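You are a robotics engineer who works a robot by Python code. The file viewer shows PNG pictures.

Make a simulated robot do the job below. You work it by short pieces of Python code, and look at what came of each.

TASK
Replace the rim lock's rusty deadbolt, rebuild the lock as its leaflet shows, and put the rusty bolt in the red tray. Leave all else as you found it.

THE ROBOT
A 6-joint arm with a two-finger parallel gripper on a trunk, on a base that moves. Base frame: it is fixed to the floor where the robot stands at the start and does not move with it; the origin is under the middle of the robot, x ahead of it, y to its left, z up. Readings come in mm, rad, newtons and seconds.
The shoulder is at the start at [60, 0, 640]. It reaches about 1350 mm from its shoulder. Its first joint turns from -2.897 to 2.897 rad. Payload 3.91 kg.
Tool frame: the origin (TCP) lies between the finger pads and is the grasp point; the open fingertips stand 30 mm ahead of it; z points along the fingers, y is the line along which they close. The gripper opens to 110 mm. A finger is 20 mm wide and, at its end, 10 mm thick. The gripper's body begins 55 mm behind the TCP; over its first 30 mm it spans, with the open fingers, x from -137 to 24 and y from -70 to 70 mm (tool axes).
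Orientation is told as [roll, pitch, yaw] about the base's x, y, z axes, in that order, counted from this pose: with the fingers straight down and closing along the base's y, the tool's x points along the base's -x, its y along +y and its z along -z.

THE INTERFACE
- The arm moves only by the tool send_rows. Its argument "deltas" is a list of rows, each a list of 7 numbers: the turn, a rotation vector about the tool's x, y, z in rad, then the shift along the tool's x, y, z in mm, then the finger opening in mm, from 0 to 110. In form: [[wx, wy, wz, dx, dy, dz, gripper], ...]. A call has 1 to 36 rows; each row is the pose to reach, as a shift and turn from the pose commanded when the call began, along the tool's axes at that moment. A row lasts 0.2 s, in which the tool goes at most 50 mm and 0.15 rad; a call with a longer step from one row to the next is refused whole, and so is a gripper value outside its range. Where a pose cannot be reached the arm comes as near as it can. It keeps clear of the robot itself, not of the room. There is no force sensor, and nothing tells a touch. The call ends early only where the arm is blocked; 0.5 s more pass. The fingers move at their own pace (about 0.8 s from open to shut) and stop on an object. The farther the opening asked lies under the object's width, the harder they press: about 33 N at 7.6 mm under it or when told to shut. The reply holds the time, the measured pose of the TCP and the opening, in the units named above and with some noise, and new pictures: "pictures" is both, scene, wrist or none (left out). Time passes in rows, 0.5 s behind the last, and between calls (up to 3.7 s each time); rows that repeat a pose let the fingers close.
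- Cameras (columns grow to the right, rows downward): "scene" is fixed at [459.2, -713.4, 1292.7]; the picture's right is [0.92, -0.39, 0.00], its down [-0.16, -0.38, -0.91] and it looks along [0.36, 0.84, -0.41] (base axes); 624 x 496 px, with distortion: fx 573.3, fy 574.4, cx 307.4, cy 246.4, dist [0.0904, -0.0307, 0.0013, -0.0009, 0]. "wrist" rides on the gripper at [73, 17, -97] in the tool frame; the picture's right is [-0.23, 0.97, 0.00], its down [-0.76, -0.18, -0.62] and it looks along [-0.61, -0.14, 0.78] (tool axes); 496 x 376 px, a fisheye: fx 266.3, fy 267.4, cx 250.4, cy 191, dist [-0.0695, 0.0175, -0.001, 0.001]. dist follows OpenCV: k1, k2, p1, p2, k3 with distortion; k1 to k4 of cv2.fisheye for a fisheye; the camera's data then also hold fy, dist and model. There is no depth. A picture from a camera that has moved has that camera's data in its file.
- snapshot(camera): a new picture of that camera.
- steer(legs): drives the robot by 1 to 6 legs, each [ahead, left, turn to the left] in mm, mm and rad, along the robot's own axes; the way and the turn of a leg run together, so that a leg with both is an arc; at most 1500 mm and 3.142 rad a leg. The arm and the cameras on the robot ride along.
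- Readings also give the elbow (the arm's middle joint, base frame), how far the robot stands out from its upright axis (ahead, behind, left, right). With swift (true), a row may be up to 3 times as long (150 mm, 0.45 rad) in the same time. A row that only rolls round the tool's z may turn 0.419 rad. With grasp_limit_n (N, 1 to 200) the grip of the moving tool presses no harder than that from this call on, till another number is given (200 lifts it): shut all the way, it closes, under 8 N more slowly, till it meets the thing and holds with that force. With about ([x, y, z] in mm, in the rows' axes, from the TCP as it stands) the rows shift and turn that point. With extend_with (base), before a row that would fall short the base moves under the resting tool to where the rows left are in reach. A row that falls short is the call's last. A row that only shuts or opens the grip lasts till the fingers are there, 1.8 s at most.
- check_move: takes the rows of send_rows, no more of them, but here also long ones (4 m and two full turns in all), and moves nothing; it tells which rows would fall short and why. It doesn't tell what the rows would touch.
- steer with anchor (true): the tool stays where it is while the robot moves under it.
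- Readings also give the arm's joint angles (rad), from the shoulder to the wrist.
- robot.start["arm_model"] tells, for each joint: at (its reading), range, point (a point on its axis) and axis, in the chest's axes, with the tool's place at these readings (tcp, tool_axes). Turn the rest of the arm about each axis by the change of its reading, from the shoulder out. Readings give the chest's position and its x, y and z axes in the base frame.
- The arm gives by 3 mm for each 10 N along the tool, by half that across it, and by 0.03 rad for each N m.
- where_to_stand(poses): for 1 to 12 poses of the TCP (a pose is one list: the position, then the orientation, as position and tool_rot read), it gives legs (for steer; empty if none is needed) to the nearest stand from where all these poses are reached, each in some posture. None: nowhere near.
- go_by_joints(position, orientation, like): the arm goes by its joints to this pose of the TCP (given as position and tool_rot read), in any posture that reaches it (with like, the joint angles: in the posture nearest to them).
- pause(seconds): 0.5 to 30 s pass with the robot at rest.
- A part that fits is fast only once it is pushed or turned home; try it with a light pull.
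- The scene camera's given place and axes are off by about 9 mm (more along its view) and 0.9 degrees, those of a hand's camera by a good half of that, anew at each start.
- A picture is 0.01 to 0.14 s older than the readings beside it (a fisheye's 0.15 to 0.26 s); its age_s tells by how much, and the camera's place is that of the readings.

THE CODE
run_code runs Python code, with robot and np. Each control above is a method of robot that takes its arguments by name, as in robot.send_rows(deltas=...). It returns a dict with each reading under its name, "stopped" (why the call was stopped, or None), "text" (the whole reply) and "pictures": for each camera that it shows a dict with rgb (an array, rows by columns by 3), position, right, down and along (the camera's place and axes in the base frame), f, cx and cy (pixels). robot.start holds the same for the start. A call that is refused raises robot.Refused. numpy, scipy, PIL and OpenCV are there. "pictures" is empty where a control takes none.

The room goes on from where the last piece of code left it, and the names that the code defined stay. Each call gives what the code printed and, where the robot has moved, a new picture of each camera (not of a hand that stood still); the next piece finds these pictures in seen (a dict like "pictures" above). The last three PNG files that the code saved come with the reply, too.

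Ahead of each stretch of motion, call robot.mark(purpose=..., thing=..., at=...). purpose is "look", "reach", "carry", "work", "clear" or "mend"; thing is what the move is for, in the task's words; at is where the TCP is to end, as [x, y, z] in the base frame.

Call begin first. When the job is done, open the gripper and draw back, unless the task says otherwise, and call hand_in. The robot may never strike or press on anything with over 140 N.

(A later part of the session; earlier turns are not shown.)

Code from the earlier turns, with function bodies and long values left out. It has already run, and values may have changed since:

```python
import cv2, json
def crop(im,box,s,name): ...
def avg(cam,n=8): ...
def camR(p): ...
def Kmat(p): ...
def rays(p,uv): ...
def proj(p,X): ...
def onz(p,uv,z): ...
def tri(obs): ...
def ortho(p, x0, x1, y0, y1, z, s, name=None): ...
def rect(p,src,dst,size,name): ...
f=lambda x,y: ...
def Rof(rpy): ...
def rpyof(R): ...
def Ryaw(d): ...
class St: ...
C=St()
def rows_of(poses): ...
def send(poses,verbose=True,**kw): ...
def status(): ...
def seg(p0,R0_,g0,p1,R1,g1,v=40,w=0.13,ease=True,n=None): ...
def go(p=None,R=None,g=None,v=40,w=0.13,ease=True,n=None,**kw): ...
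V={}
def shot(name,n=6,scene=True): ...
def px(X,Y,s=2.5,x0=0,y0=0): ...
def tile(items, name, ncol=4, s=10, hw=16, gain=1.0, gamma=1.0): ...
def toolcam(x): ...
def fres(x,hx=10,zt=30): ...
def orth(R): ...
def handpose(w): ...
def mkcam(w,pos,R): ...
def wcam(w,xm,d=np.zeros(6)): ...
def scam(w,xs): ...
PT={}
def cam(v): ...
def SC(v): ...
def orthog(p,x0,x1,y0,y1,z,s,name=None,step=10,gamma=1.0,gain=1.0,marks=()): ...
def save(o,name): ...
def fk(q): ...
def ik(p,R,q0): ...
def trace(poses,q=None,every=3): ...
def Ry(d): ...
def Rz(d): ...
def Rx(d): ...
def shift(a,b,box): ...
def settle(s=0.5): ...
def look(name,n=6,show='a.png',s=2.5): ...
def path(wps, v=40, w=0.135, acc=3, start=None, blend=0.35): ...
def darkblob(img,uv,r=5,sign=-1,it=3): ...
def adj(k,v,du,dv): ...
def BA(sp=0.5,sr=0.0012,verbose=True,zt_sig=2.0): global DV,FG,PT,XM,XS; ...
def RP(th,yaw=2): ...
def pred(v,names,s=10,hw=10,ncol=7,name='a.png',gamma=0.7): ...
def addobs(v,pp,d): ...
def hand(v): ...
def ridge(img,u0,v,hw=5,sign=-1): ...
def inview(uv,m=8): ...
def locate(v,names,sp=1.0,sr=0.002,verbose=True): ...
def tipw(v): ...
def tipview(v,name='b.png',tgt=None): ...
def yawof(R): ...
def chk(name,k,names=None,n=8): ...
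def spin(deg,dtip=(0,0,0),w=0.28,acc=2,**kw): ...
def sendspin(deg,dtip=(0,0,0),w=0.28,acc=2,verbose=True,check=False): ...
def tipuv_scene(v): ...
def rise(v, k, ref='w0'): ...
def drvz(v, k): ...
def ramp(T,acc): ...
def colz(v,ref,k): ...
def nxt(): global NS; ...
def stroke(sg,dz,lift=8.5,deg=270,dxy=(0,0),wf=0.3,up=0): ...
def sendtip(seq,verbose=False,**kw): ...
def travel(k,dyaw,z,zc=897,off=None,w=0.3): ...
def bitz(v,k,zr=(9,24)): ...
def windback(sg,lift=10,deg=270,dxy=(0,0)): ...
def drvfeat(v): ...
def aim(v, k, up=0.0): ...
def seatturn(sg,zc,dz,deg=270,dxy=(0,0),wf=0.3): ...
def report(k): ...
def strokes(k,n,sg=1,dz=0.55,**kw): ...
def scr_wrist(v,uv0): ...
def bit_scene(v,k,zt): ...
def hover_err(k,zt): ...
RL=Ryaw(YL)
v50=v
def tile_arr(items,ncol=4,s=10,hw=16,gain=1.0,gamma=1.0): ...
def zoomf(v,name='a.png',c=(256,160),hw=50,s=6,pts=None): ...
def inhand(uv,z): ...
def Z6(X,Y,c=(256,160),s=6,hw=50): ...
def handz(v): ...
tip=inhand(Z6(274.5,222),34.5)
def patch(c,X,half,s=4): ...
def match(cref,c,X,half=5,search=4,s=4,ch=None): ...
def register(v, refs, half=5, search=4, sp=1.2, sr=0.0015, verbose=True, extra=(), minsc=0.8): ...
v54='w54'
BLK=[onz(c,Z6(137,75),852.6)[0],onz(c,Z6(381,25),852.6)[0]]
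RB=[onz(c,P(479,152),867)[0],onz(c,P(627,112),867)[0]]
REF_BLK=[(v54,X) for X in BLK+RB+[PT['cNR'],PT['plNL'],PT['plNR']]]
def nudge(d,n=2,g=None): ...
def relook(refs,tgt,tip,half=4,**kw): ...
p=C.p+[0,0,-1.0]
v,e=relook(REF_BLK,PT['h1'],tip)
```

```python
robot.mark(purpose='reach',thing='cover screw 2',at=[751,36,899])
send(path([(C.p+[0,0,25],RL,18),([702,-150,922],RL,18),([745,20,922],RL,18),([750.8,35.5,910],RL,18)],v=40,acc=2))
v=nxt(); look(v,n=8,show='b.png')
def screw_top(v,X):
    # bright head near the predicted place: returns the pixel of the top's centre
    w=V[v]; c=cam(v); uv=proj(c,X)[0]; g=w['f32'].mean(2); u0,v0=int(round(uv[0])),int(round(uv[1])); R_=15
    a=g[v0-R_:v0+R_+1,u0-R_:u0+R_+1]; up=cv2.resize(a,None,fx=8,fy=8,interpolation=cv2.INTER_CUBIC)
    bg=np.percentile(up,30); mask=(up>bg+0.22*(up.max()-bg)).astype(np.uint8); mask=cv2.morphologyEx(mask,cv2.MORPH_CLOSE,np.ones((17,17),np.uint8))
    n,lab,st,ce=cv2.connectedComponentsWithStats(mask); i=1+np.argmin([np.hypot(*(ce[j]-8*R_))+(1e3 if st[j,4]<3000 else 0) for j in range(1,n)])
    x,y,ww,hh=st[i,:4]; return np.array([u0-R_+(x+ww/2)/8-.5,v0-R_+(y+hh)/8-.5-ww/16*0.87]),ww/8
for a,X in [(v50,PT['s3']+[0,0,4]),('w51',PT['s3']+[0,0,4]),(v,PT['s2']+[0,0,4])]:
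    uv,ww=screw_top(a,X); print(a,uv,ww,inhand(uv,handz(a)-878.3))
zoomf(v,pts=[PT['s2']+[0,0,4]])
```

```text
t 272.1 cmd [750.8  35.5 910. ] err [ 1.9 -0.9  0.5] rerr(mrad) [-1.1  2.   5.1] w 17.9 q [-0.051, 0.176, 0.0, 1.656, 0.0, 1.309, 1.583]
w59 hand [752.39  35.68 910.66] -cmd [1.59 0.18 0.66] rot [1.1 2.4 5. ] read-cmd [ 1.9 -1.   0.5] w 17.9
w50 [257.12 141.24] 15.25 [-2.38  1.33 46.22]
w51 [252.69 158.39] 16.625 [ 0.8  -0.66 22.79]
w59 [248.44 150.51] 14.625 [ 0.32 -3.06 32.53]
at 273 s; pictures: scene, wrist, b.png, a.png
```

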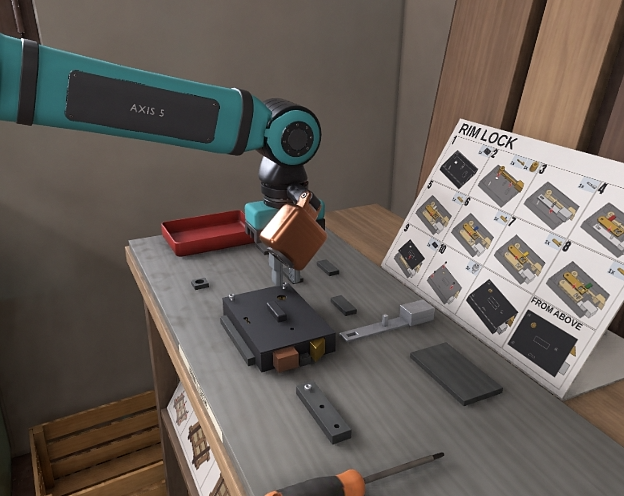

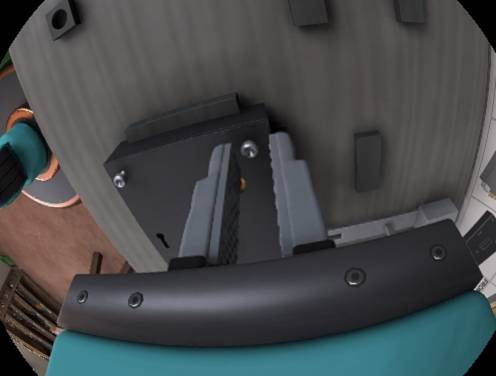

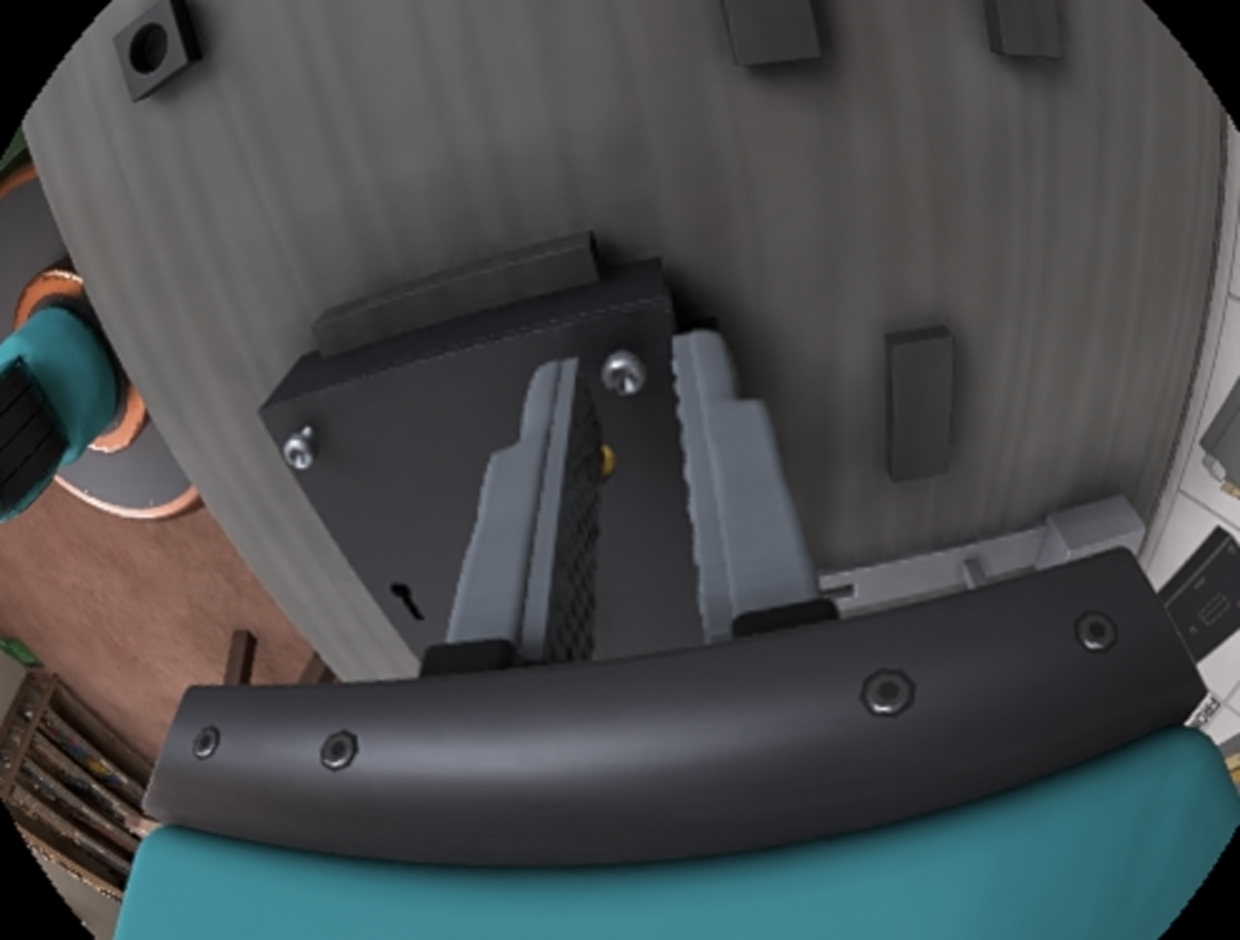

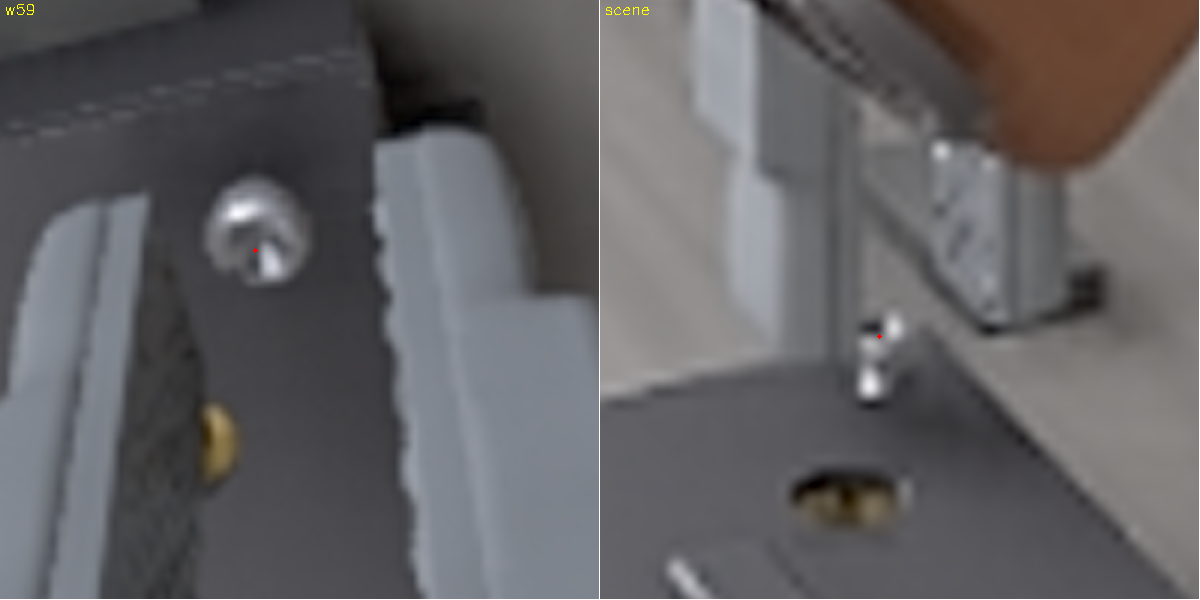

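```python
GC=np.array([0.6,-0.85])
def pick_screw(inh,ztop,force=12):
    d=RL@np.array([inh[0]-GC[0],inh[1]-GC[1],0]); p=np.array([C.p[0]+d[0],C.p[1]+d[1],ztop])
    send(path([(p+[0,0,3],RL,17),(p,RL,16)],v=10,acc=2)+[(p,RL,0)],grasp_limit_n=force)
    v=nxt(); shot(v,6); return v
vg=pick_screw([0.3,-2.8],899.6)
robot.mark(purpose='carry',thing='cover screw 2',at=[696,-220,882])
nudge([0,0,4.5]); v=nxt(); look(v,show=None); zoomf(v,c=(254,150),hw=24,s=12); zoomf(vg,'b.png',c=(254,150),hw=24,s=12)
```

```text
t 274.5 cmd [748.86  35.13 899.6 ] err [ 0.74 -0.23  1.8 ] rerr(mrad) [-1.  -0.   5.1] w 8.5 q [-0.051, 0.171, 0.0, 1.679, 0.0, 1.286, 1.583]
w61 hand [746.12  33.72 905.95] -cmd [-2.74 -1.41  1.85] rot [-2.8  3.7  4.2] read-cmd [-2.96 -0.53  1.8 ] w 8.2
at 276 s; pictures: scene, wrist, a.png, b.png
```

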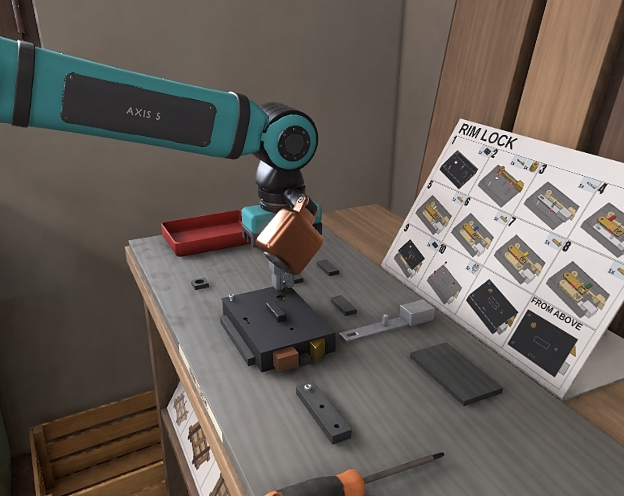

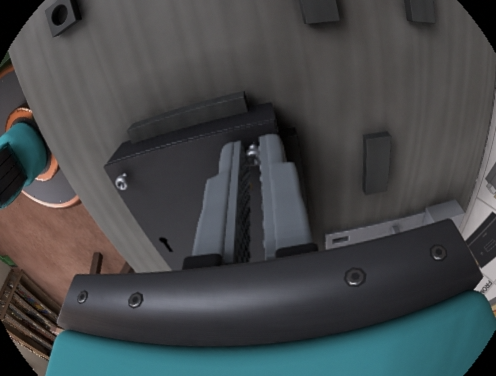

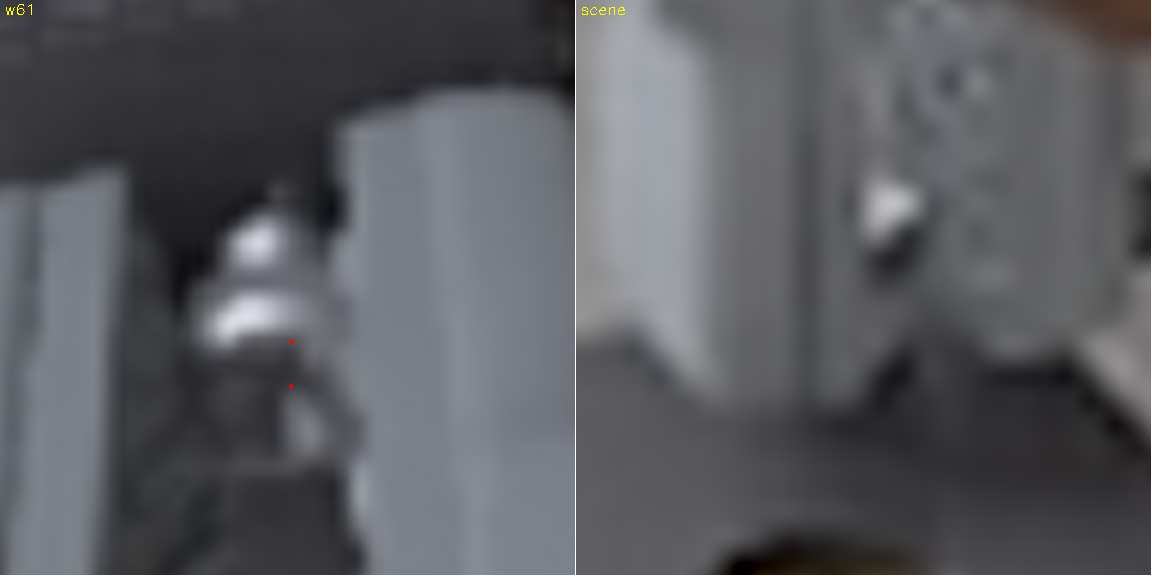

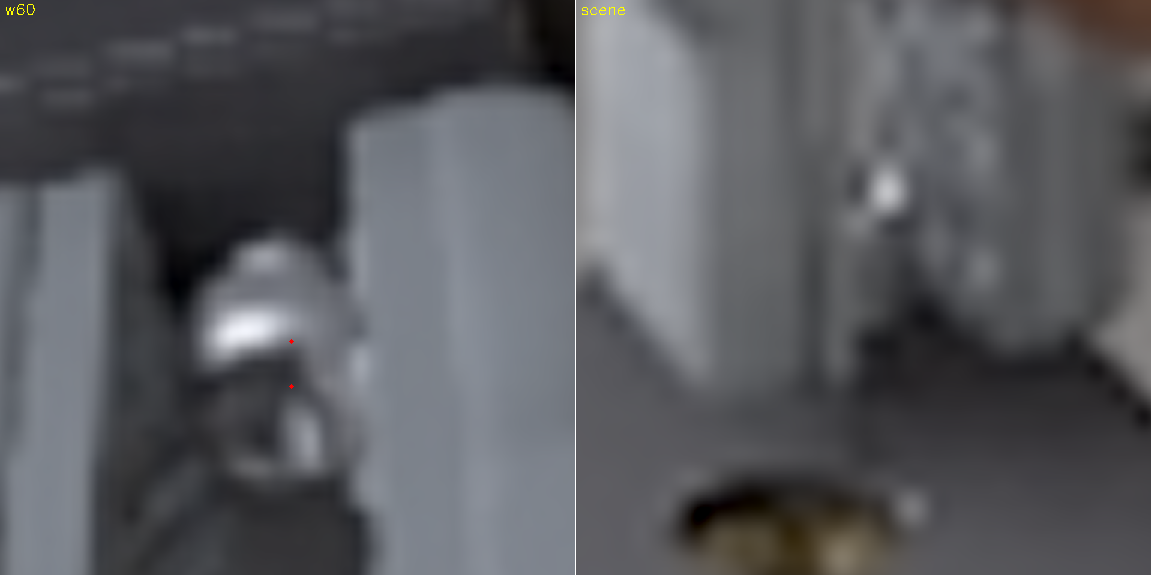

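```python
send(path([(C.p+[0,0,16],RL,0),([700,-195,922],RL,0),([697,-220.3,904],RL,0),([697,-220.3,893],RL,0)],v=40,acc=2))
v=nxt(); look(v,n=10,show='b.png'); zoomf(v,c=(254,150),hw=24,s=12,pts=[PT['h2']])
```

```text
t 278.7 cmd [ 697.  -220.3  893. ] err [-3.  -1.4  1.1] rerr(mrad) [0.9 3.  5.1] w 8.2 q [0.335, 0.148, 0.0, 1.724, 0.0, 1.269, 1.197]
w62 hand [ 694.65 -222.36  893.13] -cmd [-2.35 -2.06  0.13] rot [1.5 3.1 3.9] read-cmd [-1.9 -0.2  0.1] w 8.2
at 279 s; pictures: scene, wrist, b.png, a.png
```

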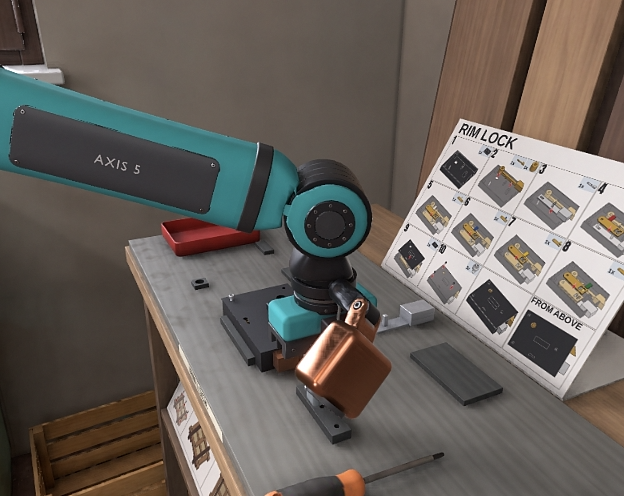

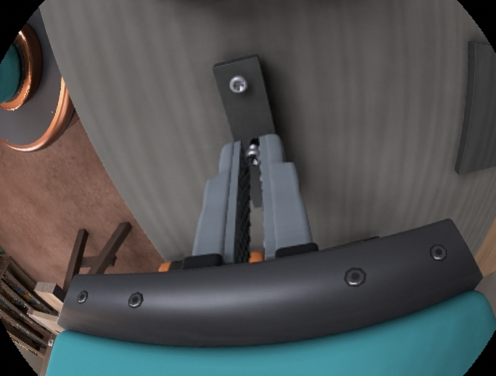

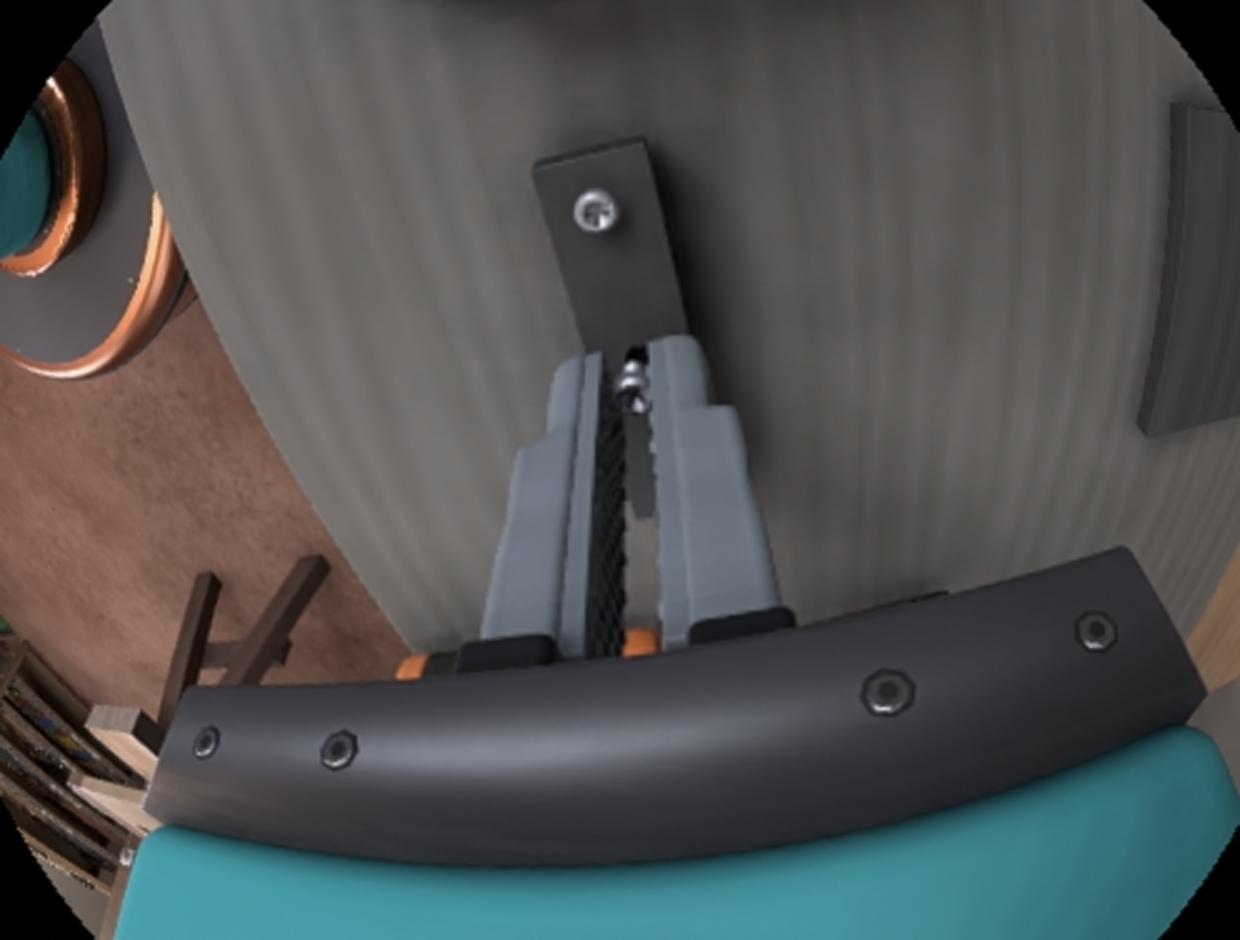

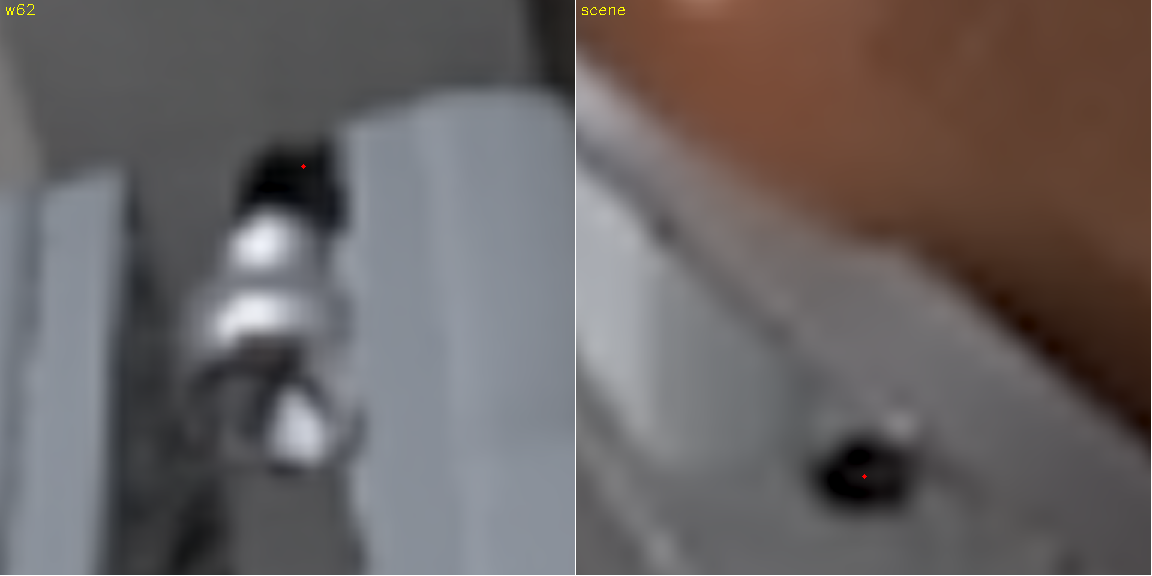

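```python
def Z12(X,Y): return np.array(Z6(X,Y,(254,150),12,24))
v62=v
register(v62,[(v54,X) for X in BLK+[PT['plNL'],PT['plNR']]],half=4,extra=[(PT['h2'],Z12(296,196))])
tip=inhand((252.1,147.7),34.5); hp,hR=hand(v62); e=PT['h2']-(hp+hR@tip); print(tip,e)
REF2=[(v62,X) for X in BLK+[PT['h1']+[0,0,3],PT['plNL'],PT['plNR']]]
nudge(e+[0,0,1.2],n=3); v,e=relook(REF2,PT['h2'],tip); zoomf(v,c=(254,150),hw=24,s=12)
```

```text
register w62 [0.43 2.98 1.95] [0.03 0.29 0.19] {'x': [0.8, 0.6], 1: [-0.3, -2.4], 3: [-0.1, 0.0]} hand [ 695.08 -219.38  895.08] -cmd [-1.92  0.92  2.08]
[ 0.47 -1.02 34.5 ] [ 1.64 -1.71 -7.97]
register w63 [0.06 1.94 0.94] [-0.02 -0.24 -0.17] {0: [-0.1, -0.1], 1: [0.0, 0.1], 2: [0.0, -0.0], 4: [0.0, 0.0]} hand [ 696.67 -221.42  889.44] -cmd [-1.97  0.59  3.21]
  target - tip [ 0.02  0.37 -2.34] read-cmd [-1.44 -0.09  1.17] w 8.2
at 281 s; pictures: scene, wrist, a.png
```

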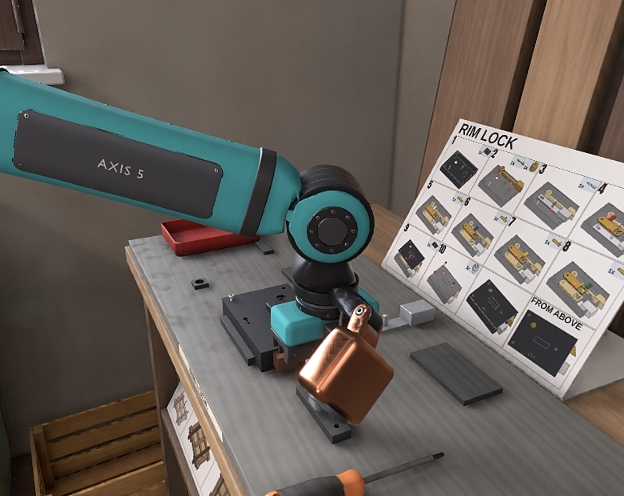

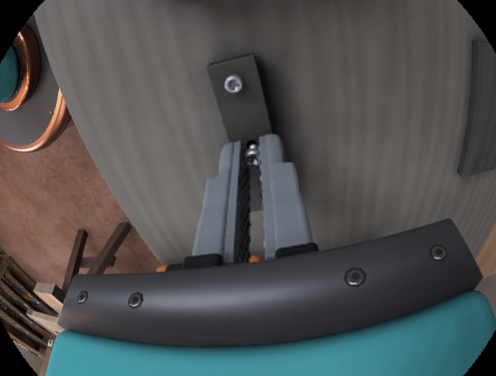

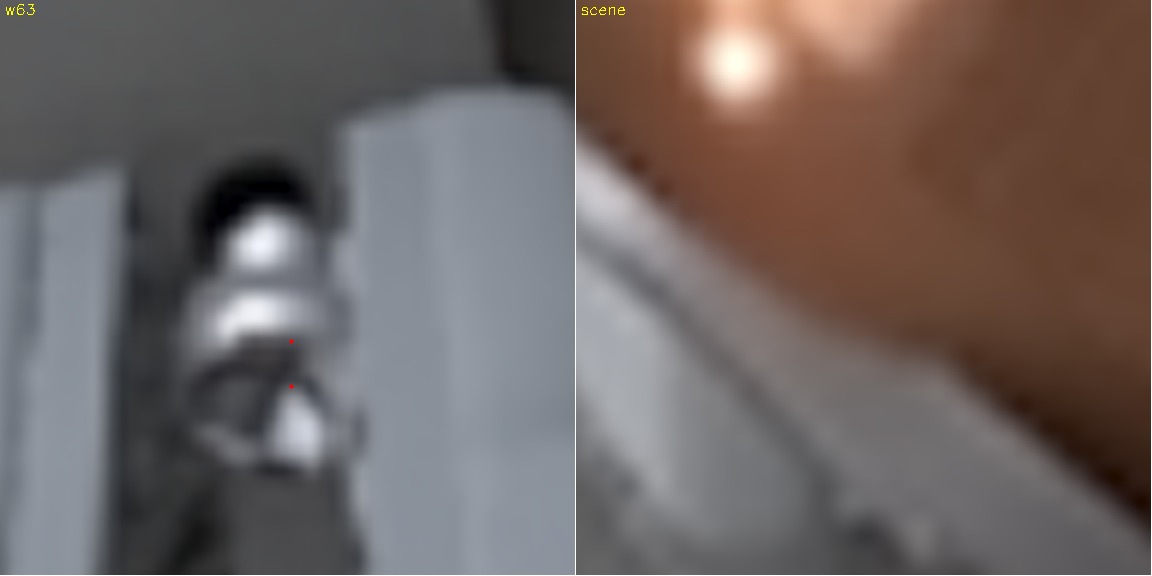

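```python
def insert(dxy,dz,n=4):
    e=np.array([*dxy,0.]); send([(C.p+e+[0,0,dz*f],C.R,C.g) for f in ([0.12,0.45,0.78,1.0] if n==4 else np.linspace(1/n,1,n))],verbose=False)
insert((-0.3,0.4),-7.0); v,e=relook(REF2,PT['h2'],tip); zoomf(v,c=(254,150),hw=24,s=12)
```

```text
register w64 [-0.04  0.99  1.45] [ 0.05 -0.1  -0.35] {0: [-0.2, -0.1], 1: [0.1, 0.0], 2: [0.1, 0.0], 4: [-0.0, 0.1]} hand [ 696.54 -221.35  883.86] -cmd [-1.79  0.26  4.63]
  target - tip [0.12 0.36 3.25] read-cmd [-1.44 -0.89  1.47] w 8.2
at 282 s; pictures: scene, wrist, a.png
```

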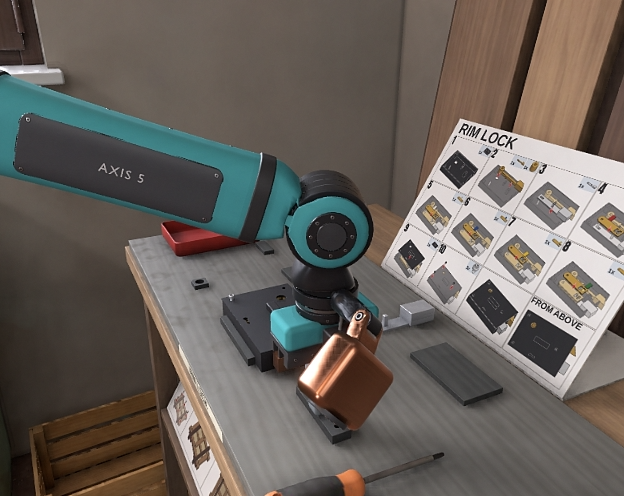

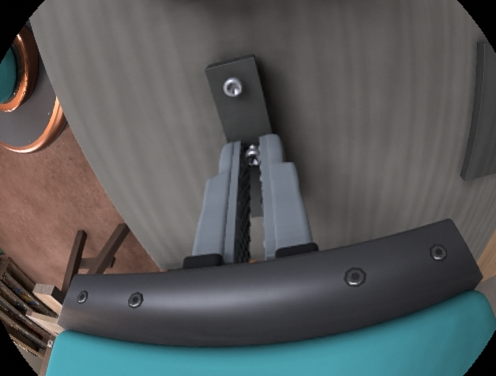

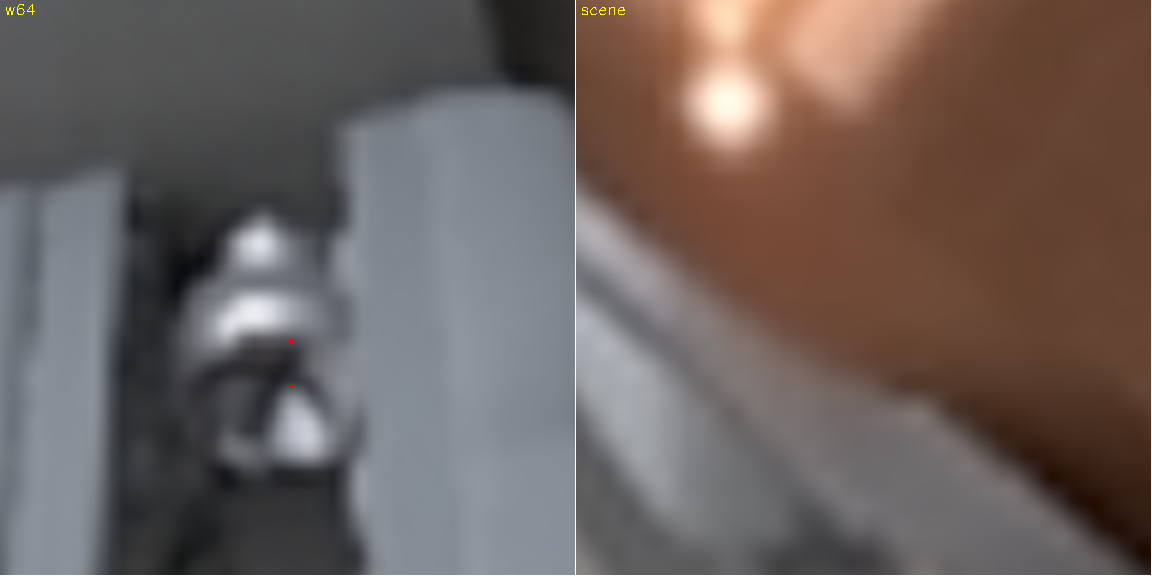

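```python
p=C.p+[0,0,-2.0]; send([(p,RL,0),(p,RL,0),(p,RL,18)],verbose=False)
v=nxt(); shot(v,6); v_s2rest=v; zoomf(v,'b.png',c=(254,150),hw=24,s=12)
robot.mark(purpose='reach',thing='cover screw 1',at=[665,33,899])
send(path([(C.p+[0,0,25],RL,18),([692,-160,922],RL,18),([667,18,922],RL,18),([665,33,910],RL,18)],v=40,acc=2))
v=nxt(); look(v,n=8,show=None)
uv,ww=screw_top(v,PT['s1']+[0,0,4]); inh=inhand(uv,handz(v)-878.3); print(uv,ww,inh); zoomf(v,pts=[PT['s1']+[0,0,4]])
```

```text
t 285.9 cmd [665.  33. 910.] err [-0.5  0.   0.7] rerr(mrad) [-1.1  2.   5.1] w 18.0 q [-0.052, 0.031, 0.0, 1.829, 0.0, 1.281, 1.585]
w66 hand [663.26  31.37 911.11] -cmd [-1.74 -1.63  1.11] rot [-1.2  1.5  4.7] read-cmd [-0.8 -0.4  0.6] w 18.0
[251.88 148.51] 15.5 [ 0.94 -1.03 32.8 ]
at 286 s; pictures: scene, wrist, b.png, a.png
```

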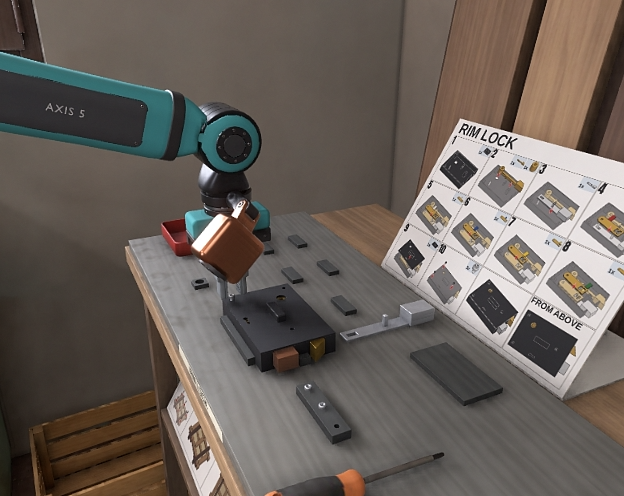

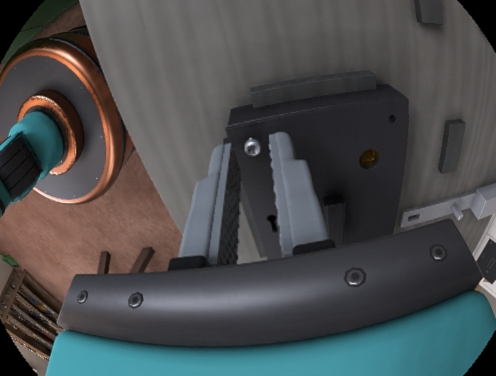

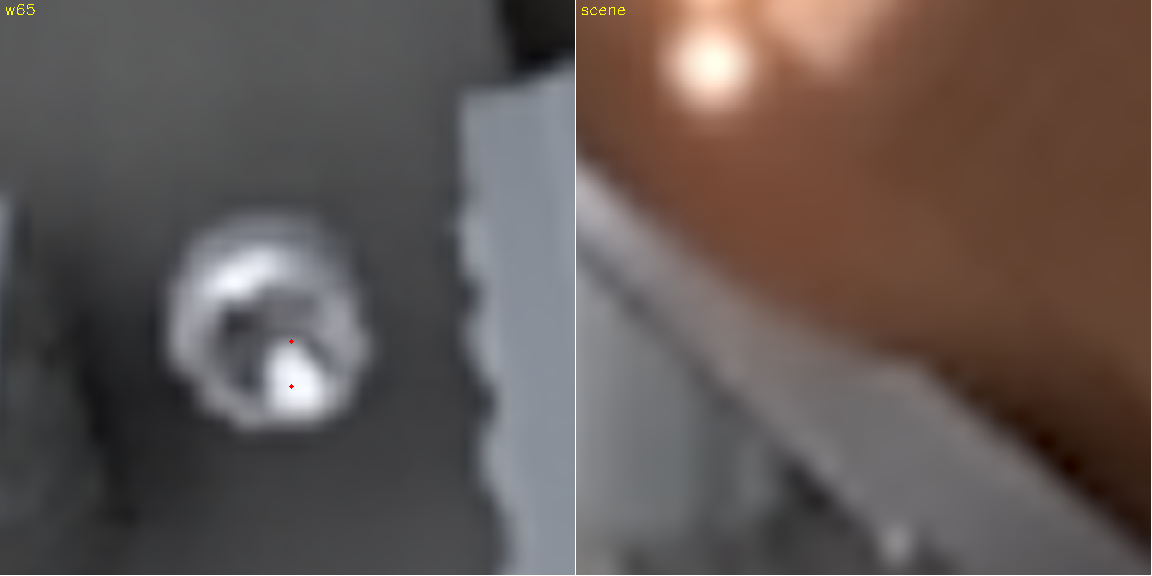

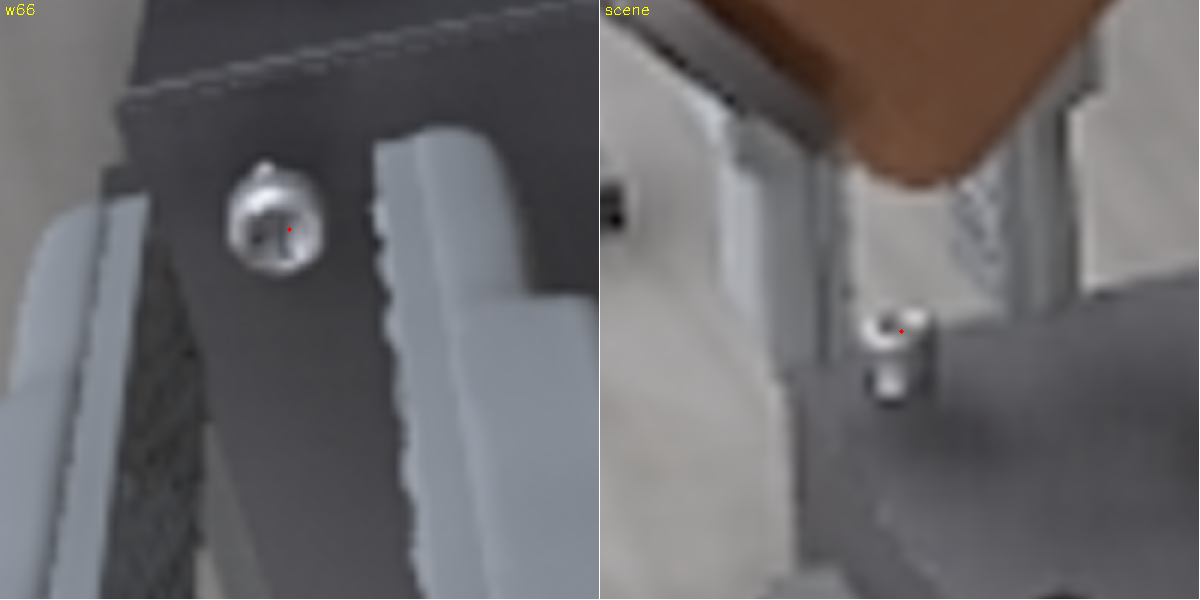

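```python
v66=v
vg=pick_screw(inh,899.6)
robot.mark(purpose='carry',thing='cover screw 1',at=[698,-256,881])
nudge([0.7,0,4.5]); v=nxt(); look(v,show=None); zoomf(v,c=(254,150),hw=24,s=12); zoomf(vg,'b.png',c=(254,150),hw=24,s=12)
```

```text
t 288.3 cmd [664.81  33.33 899.6 ] err [-1.41 -0.43  2.  ] rerr(mrad) [0.8 6.  4.1] w 8.3 q [-0.056, 0.035, 0.0, 1.845, 0.0, 1.264, 1.587]
w68 hand [665.61  33.32 905.93] -cmd [ 0.1  -0.01  1.83] rot [-0.7  5.7  4.1] read-cmd [-1.91 -0.03  1.4 ] w 8.2
at 290 s; pictures: scene, wrist, a.png, b.png
```

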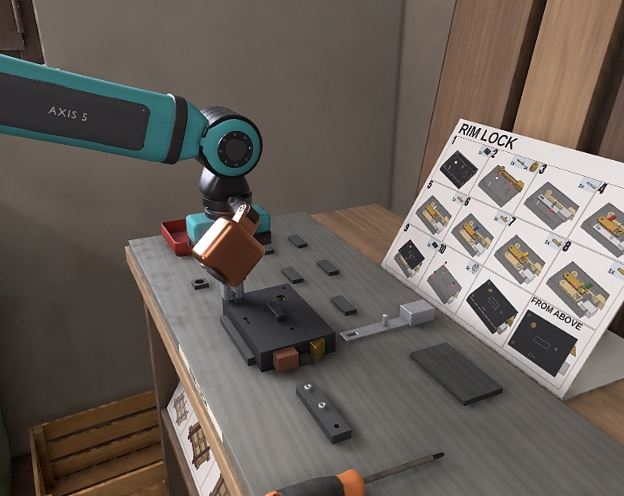

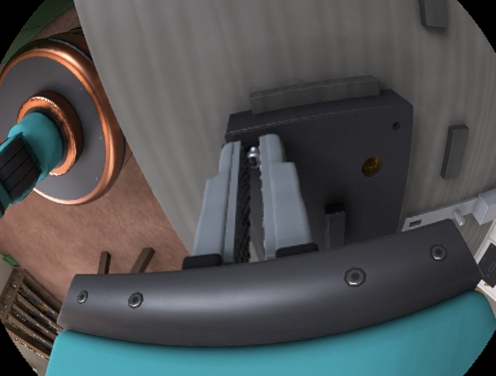

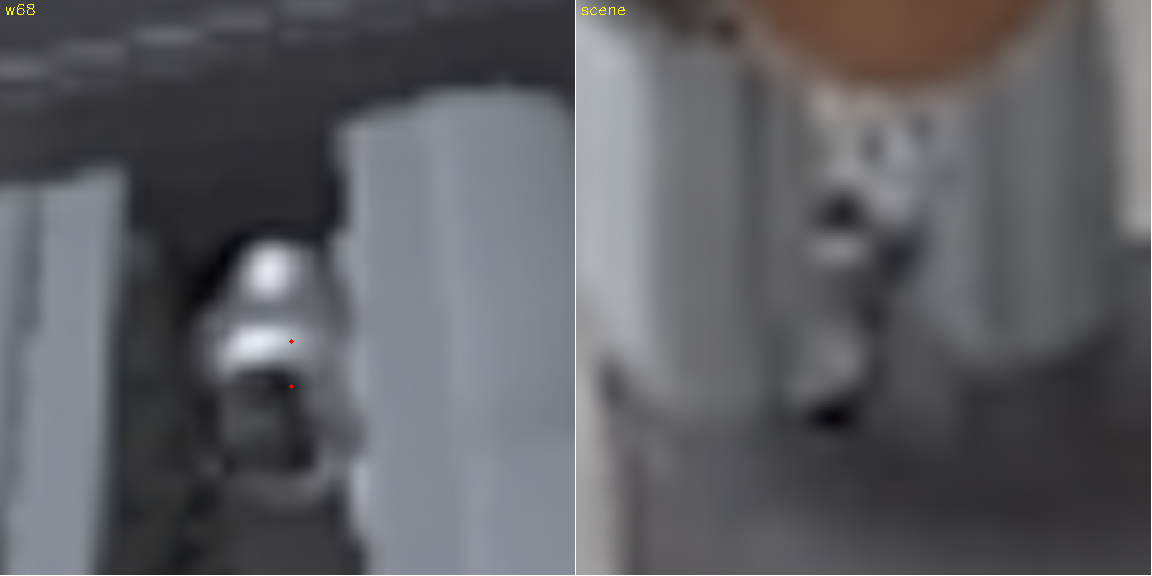

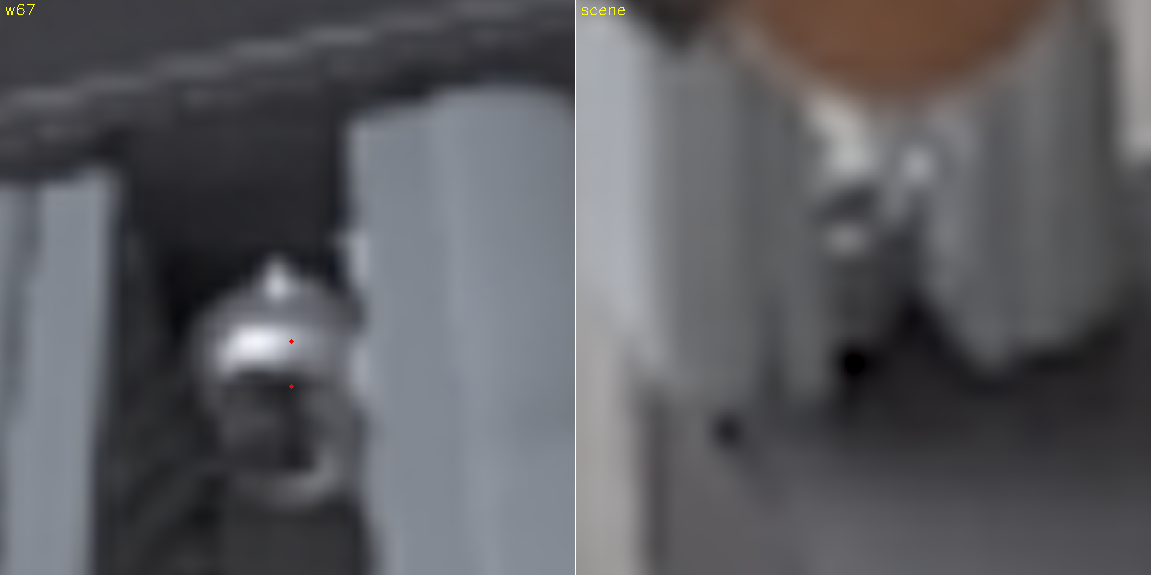

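```python
send(path([(C.p+[0,0,16],RL,0),([694,-230,922],RL,0),([699.3,-256.5,904],RL,0),([699.3,-256.5,893],RL,0)],v=40,acc=2))
v=nxt(); look(v,n=10,show=None); zoomf(v,c=(254,150),hw=24,s=12,pts=[PT['h3']])
```

```text
t 292.6 cmd [ 699.3 -256.5  893. ] err [-4.2 -0.7  2.7] rerr(mrad) [0.8 6.  4.1] w 8.2 q [0.384, 0.169, 0.0, 1.693, -0.002, 1.281, 1.147]
w69 hand [ 695.62 -257.99  895.64] -cmd [-3.68 -1.49  2.64] rot [-0.7  6.   4.6] read-cmd [-3.9 -0.3  2.3] w 8.2
at 293 s; pictures: scene, wrist, a.png
```

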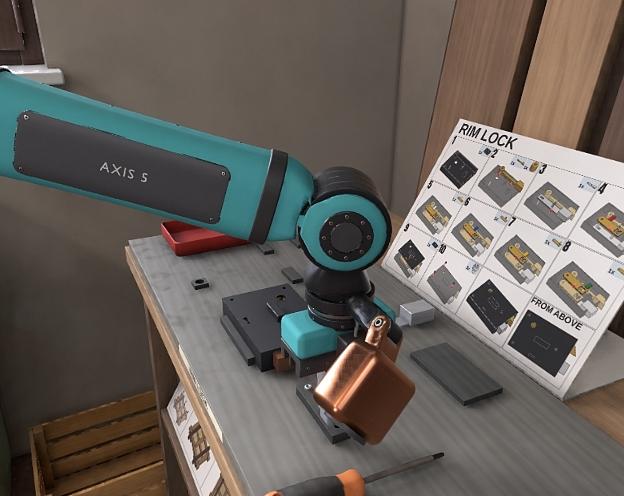

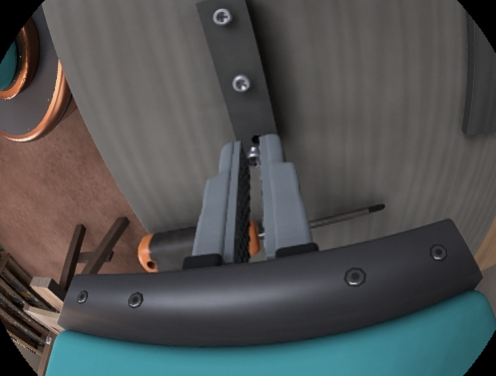

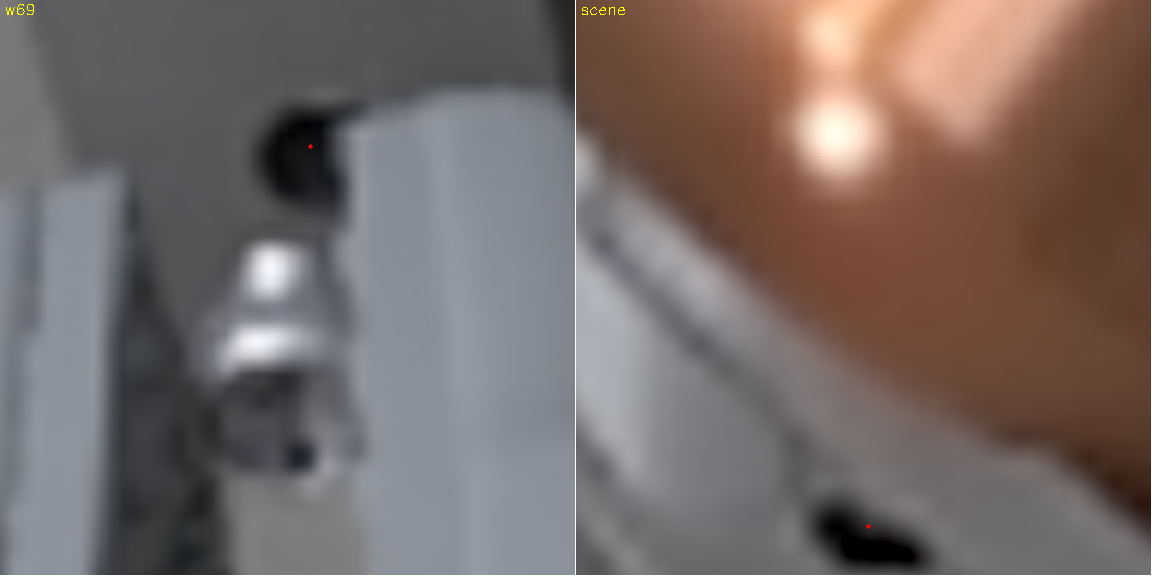

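```python
v69=v
register(v69,[(v62,PT['plNR'])],half=4,extra=[(PT['h3'],Z12(311,158))])
tip=inhand((252.85,149.8),34.2); hp,hR=hand(v69); e=PT['h3']-(hp+hR@tip); print(tip,e)
REF3=[(v69,X) for X in [PT['h1']+[0,0,3],PT['h2']+[0,0,3],PT['plNR'],PT['tip2']+[0,-1.5,0]]]
nudge(e+[-0.3,0,1.2],n=3); v,e=relook(REF3,PT['h3'],tip); zoomf(v,c=(254,150),hw=24,s=12)
```

```text
register w69 [0.26 1.51 1.39] [0.15 0.34 4.49] {'x': [-0.0, 0.2], 0: [0.1, -0.8]} hand [ 695.88 -256.48  897.03] -cmd [-3.42  0.02  4.03]
[-0.73 -0.89 34.2 ] [  1.91   0.67 -10.2 ]
register w70 [0.65 1.14 1.11] [0.02 0.04 2.94] {0: [-0.2, 0.0], 1: [0.1, 0.0], 2: [-0.1, -0.1], 3: [0.5, -0.0]} hand [ 699.46 -256.15  887.78] -cmd [-1.45 -0.32  3.79]
  target - tip [-1.73  0.28 -0.96] read-cmd [-1.71 -0.97  1.6 ] w 8.2
at 295 s; pictures: scene, wrist, a.png
```

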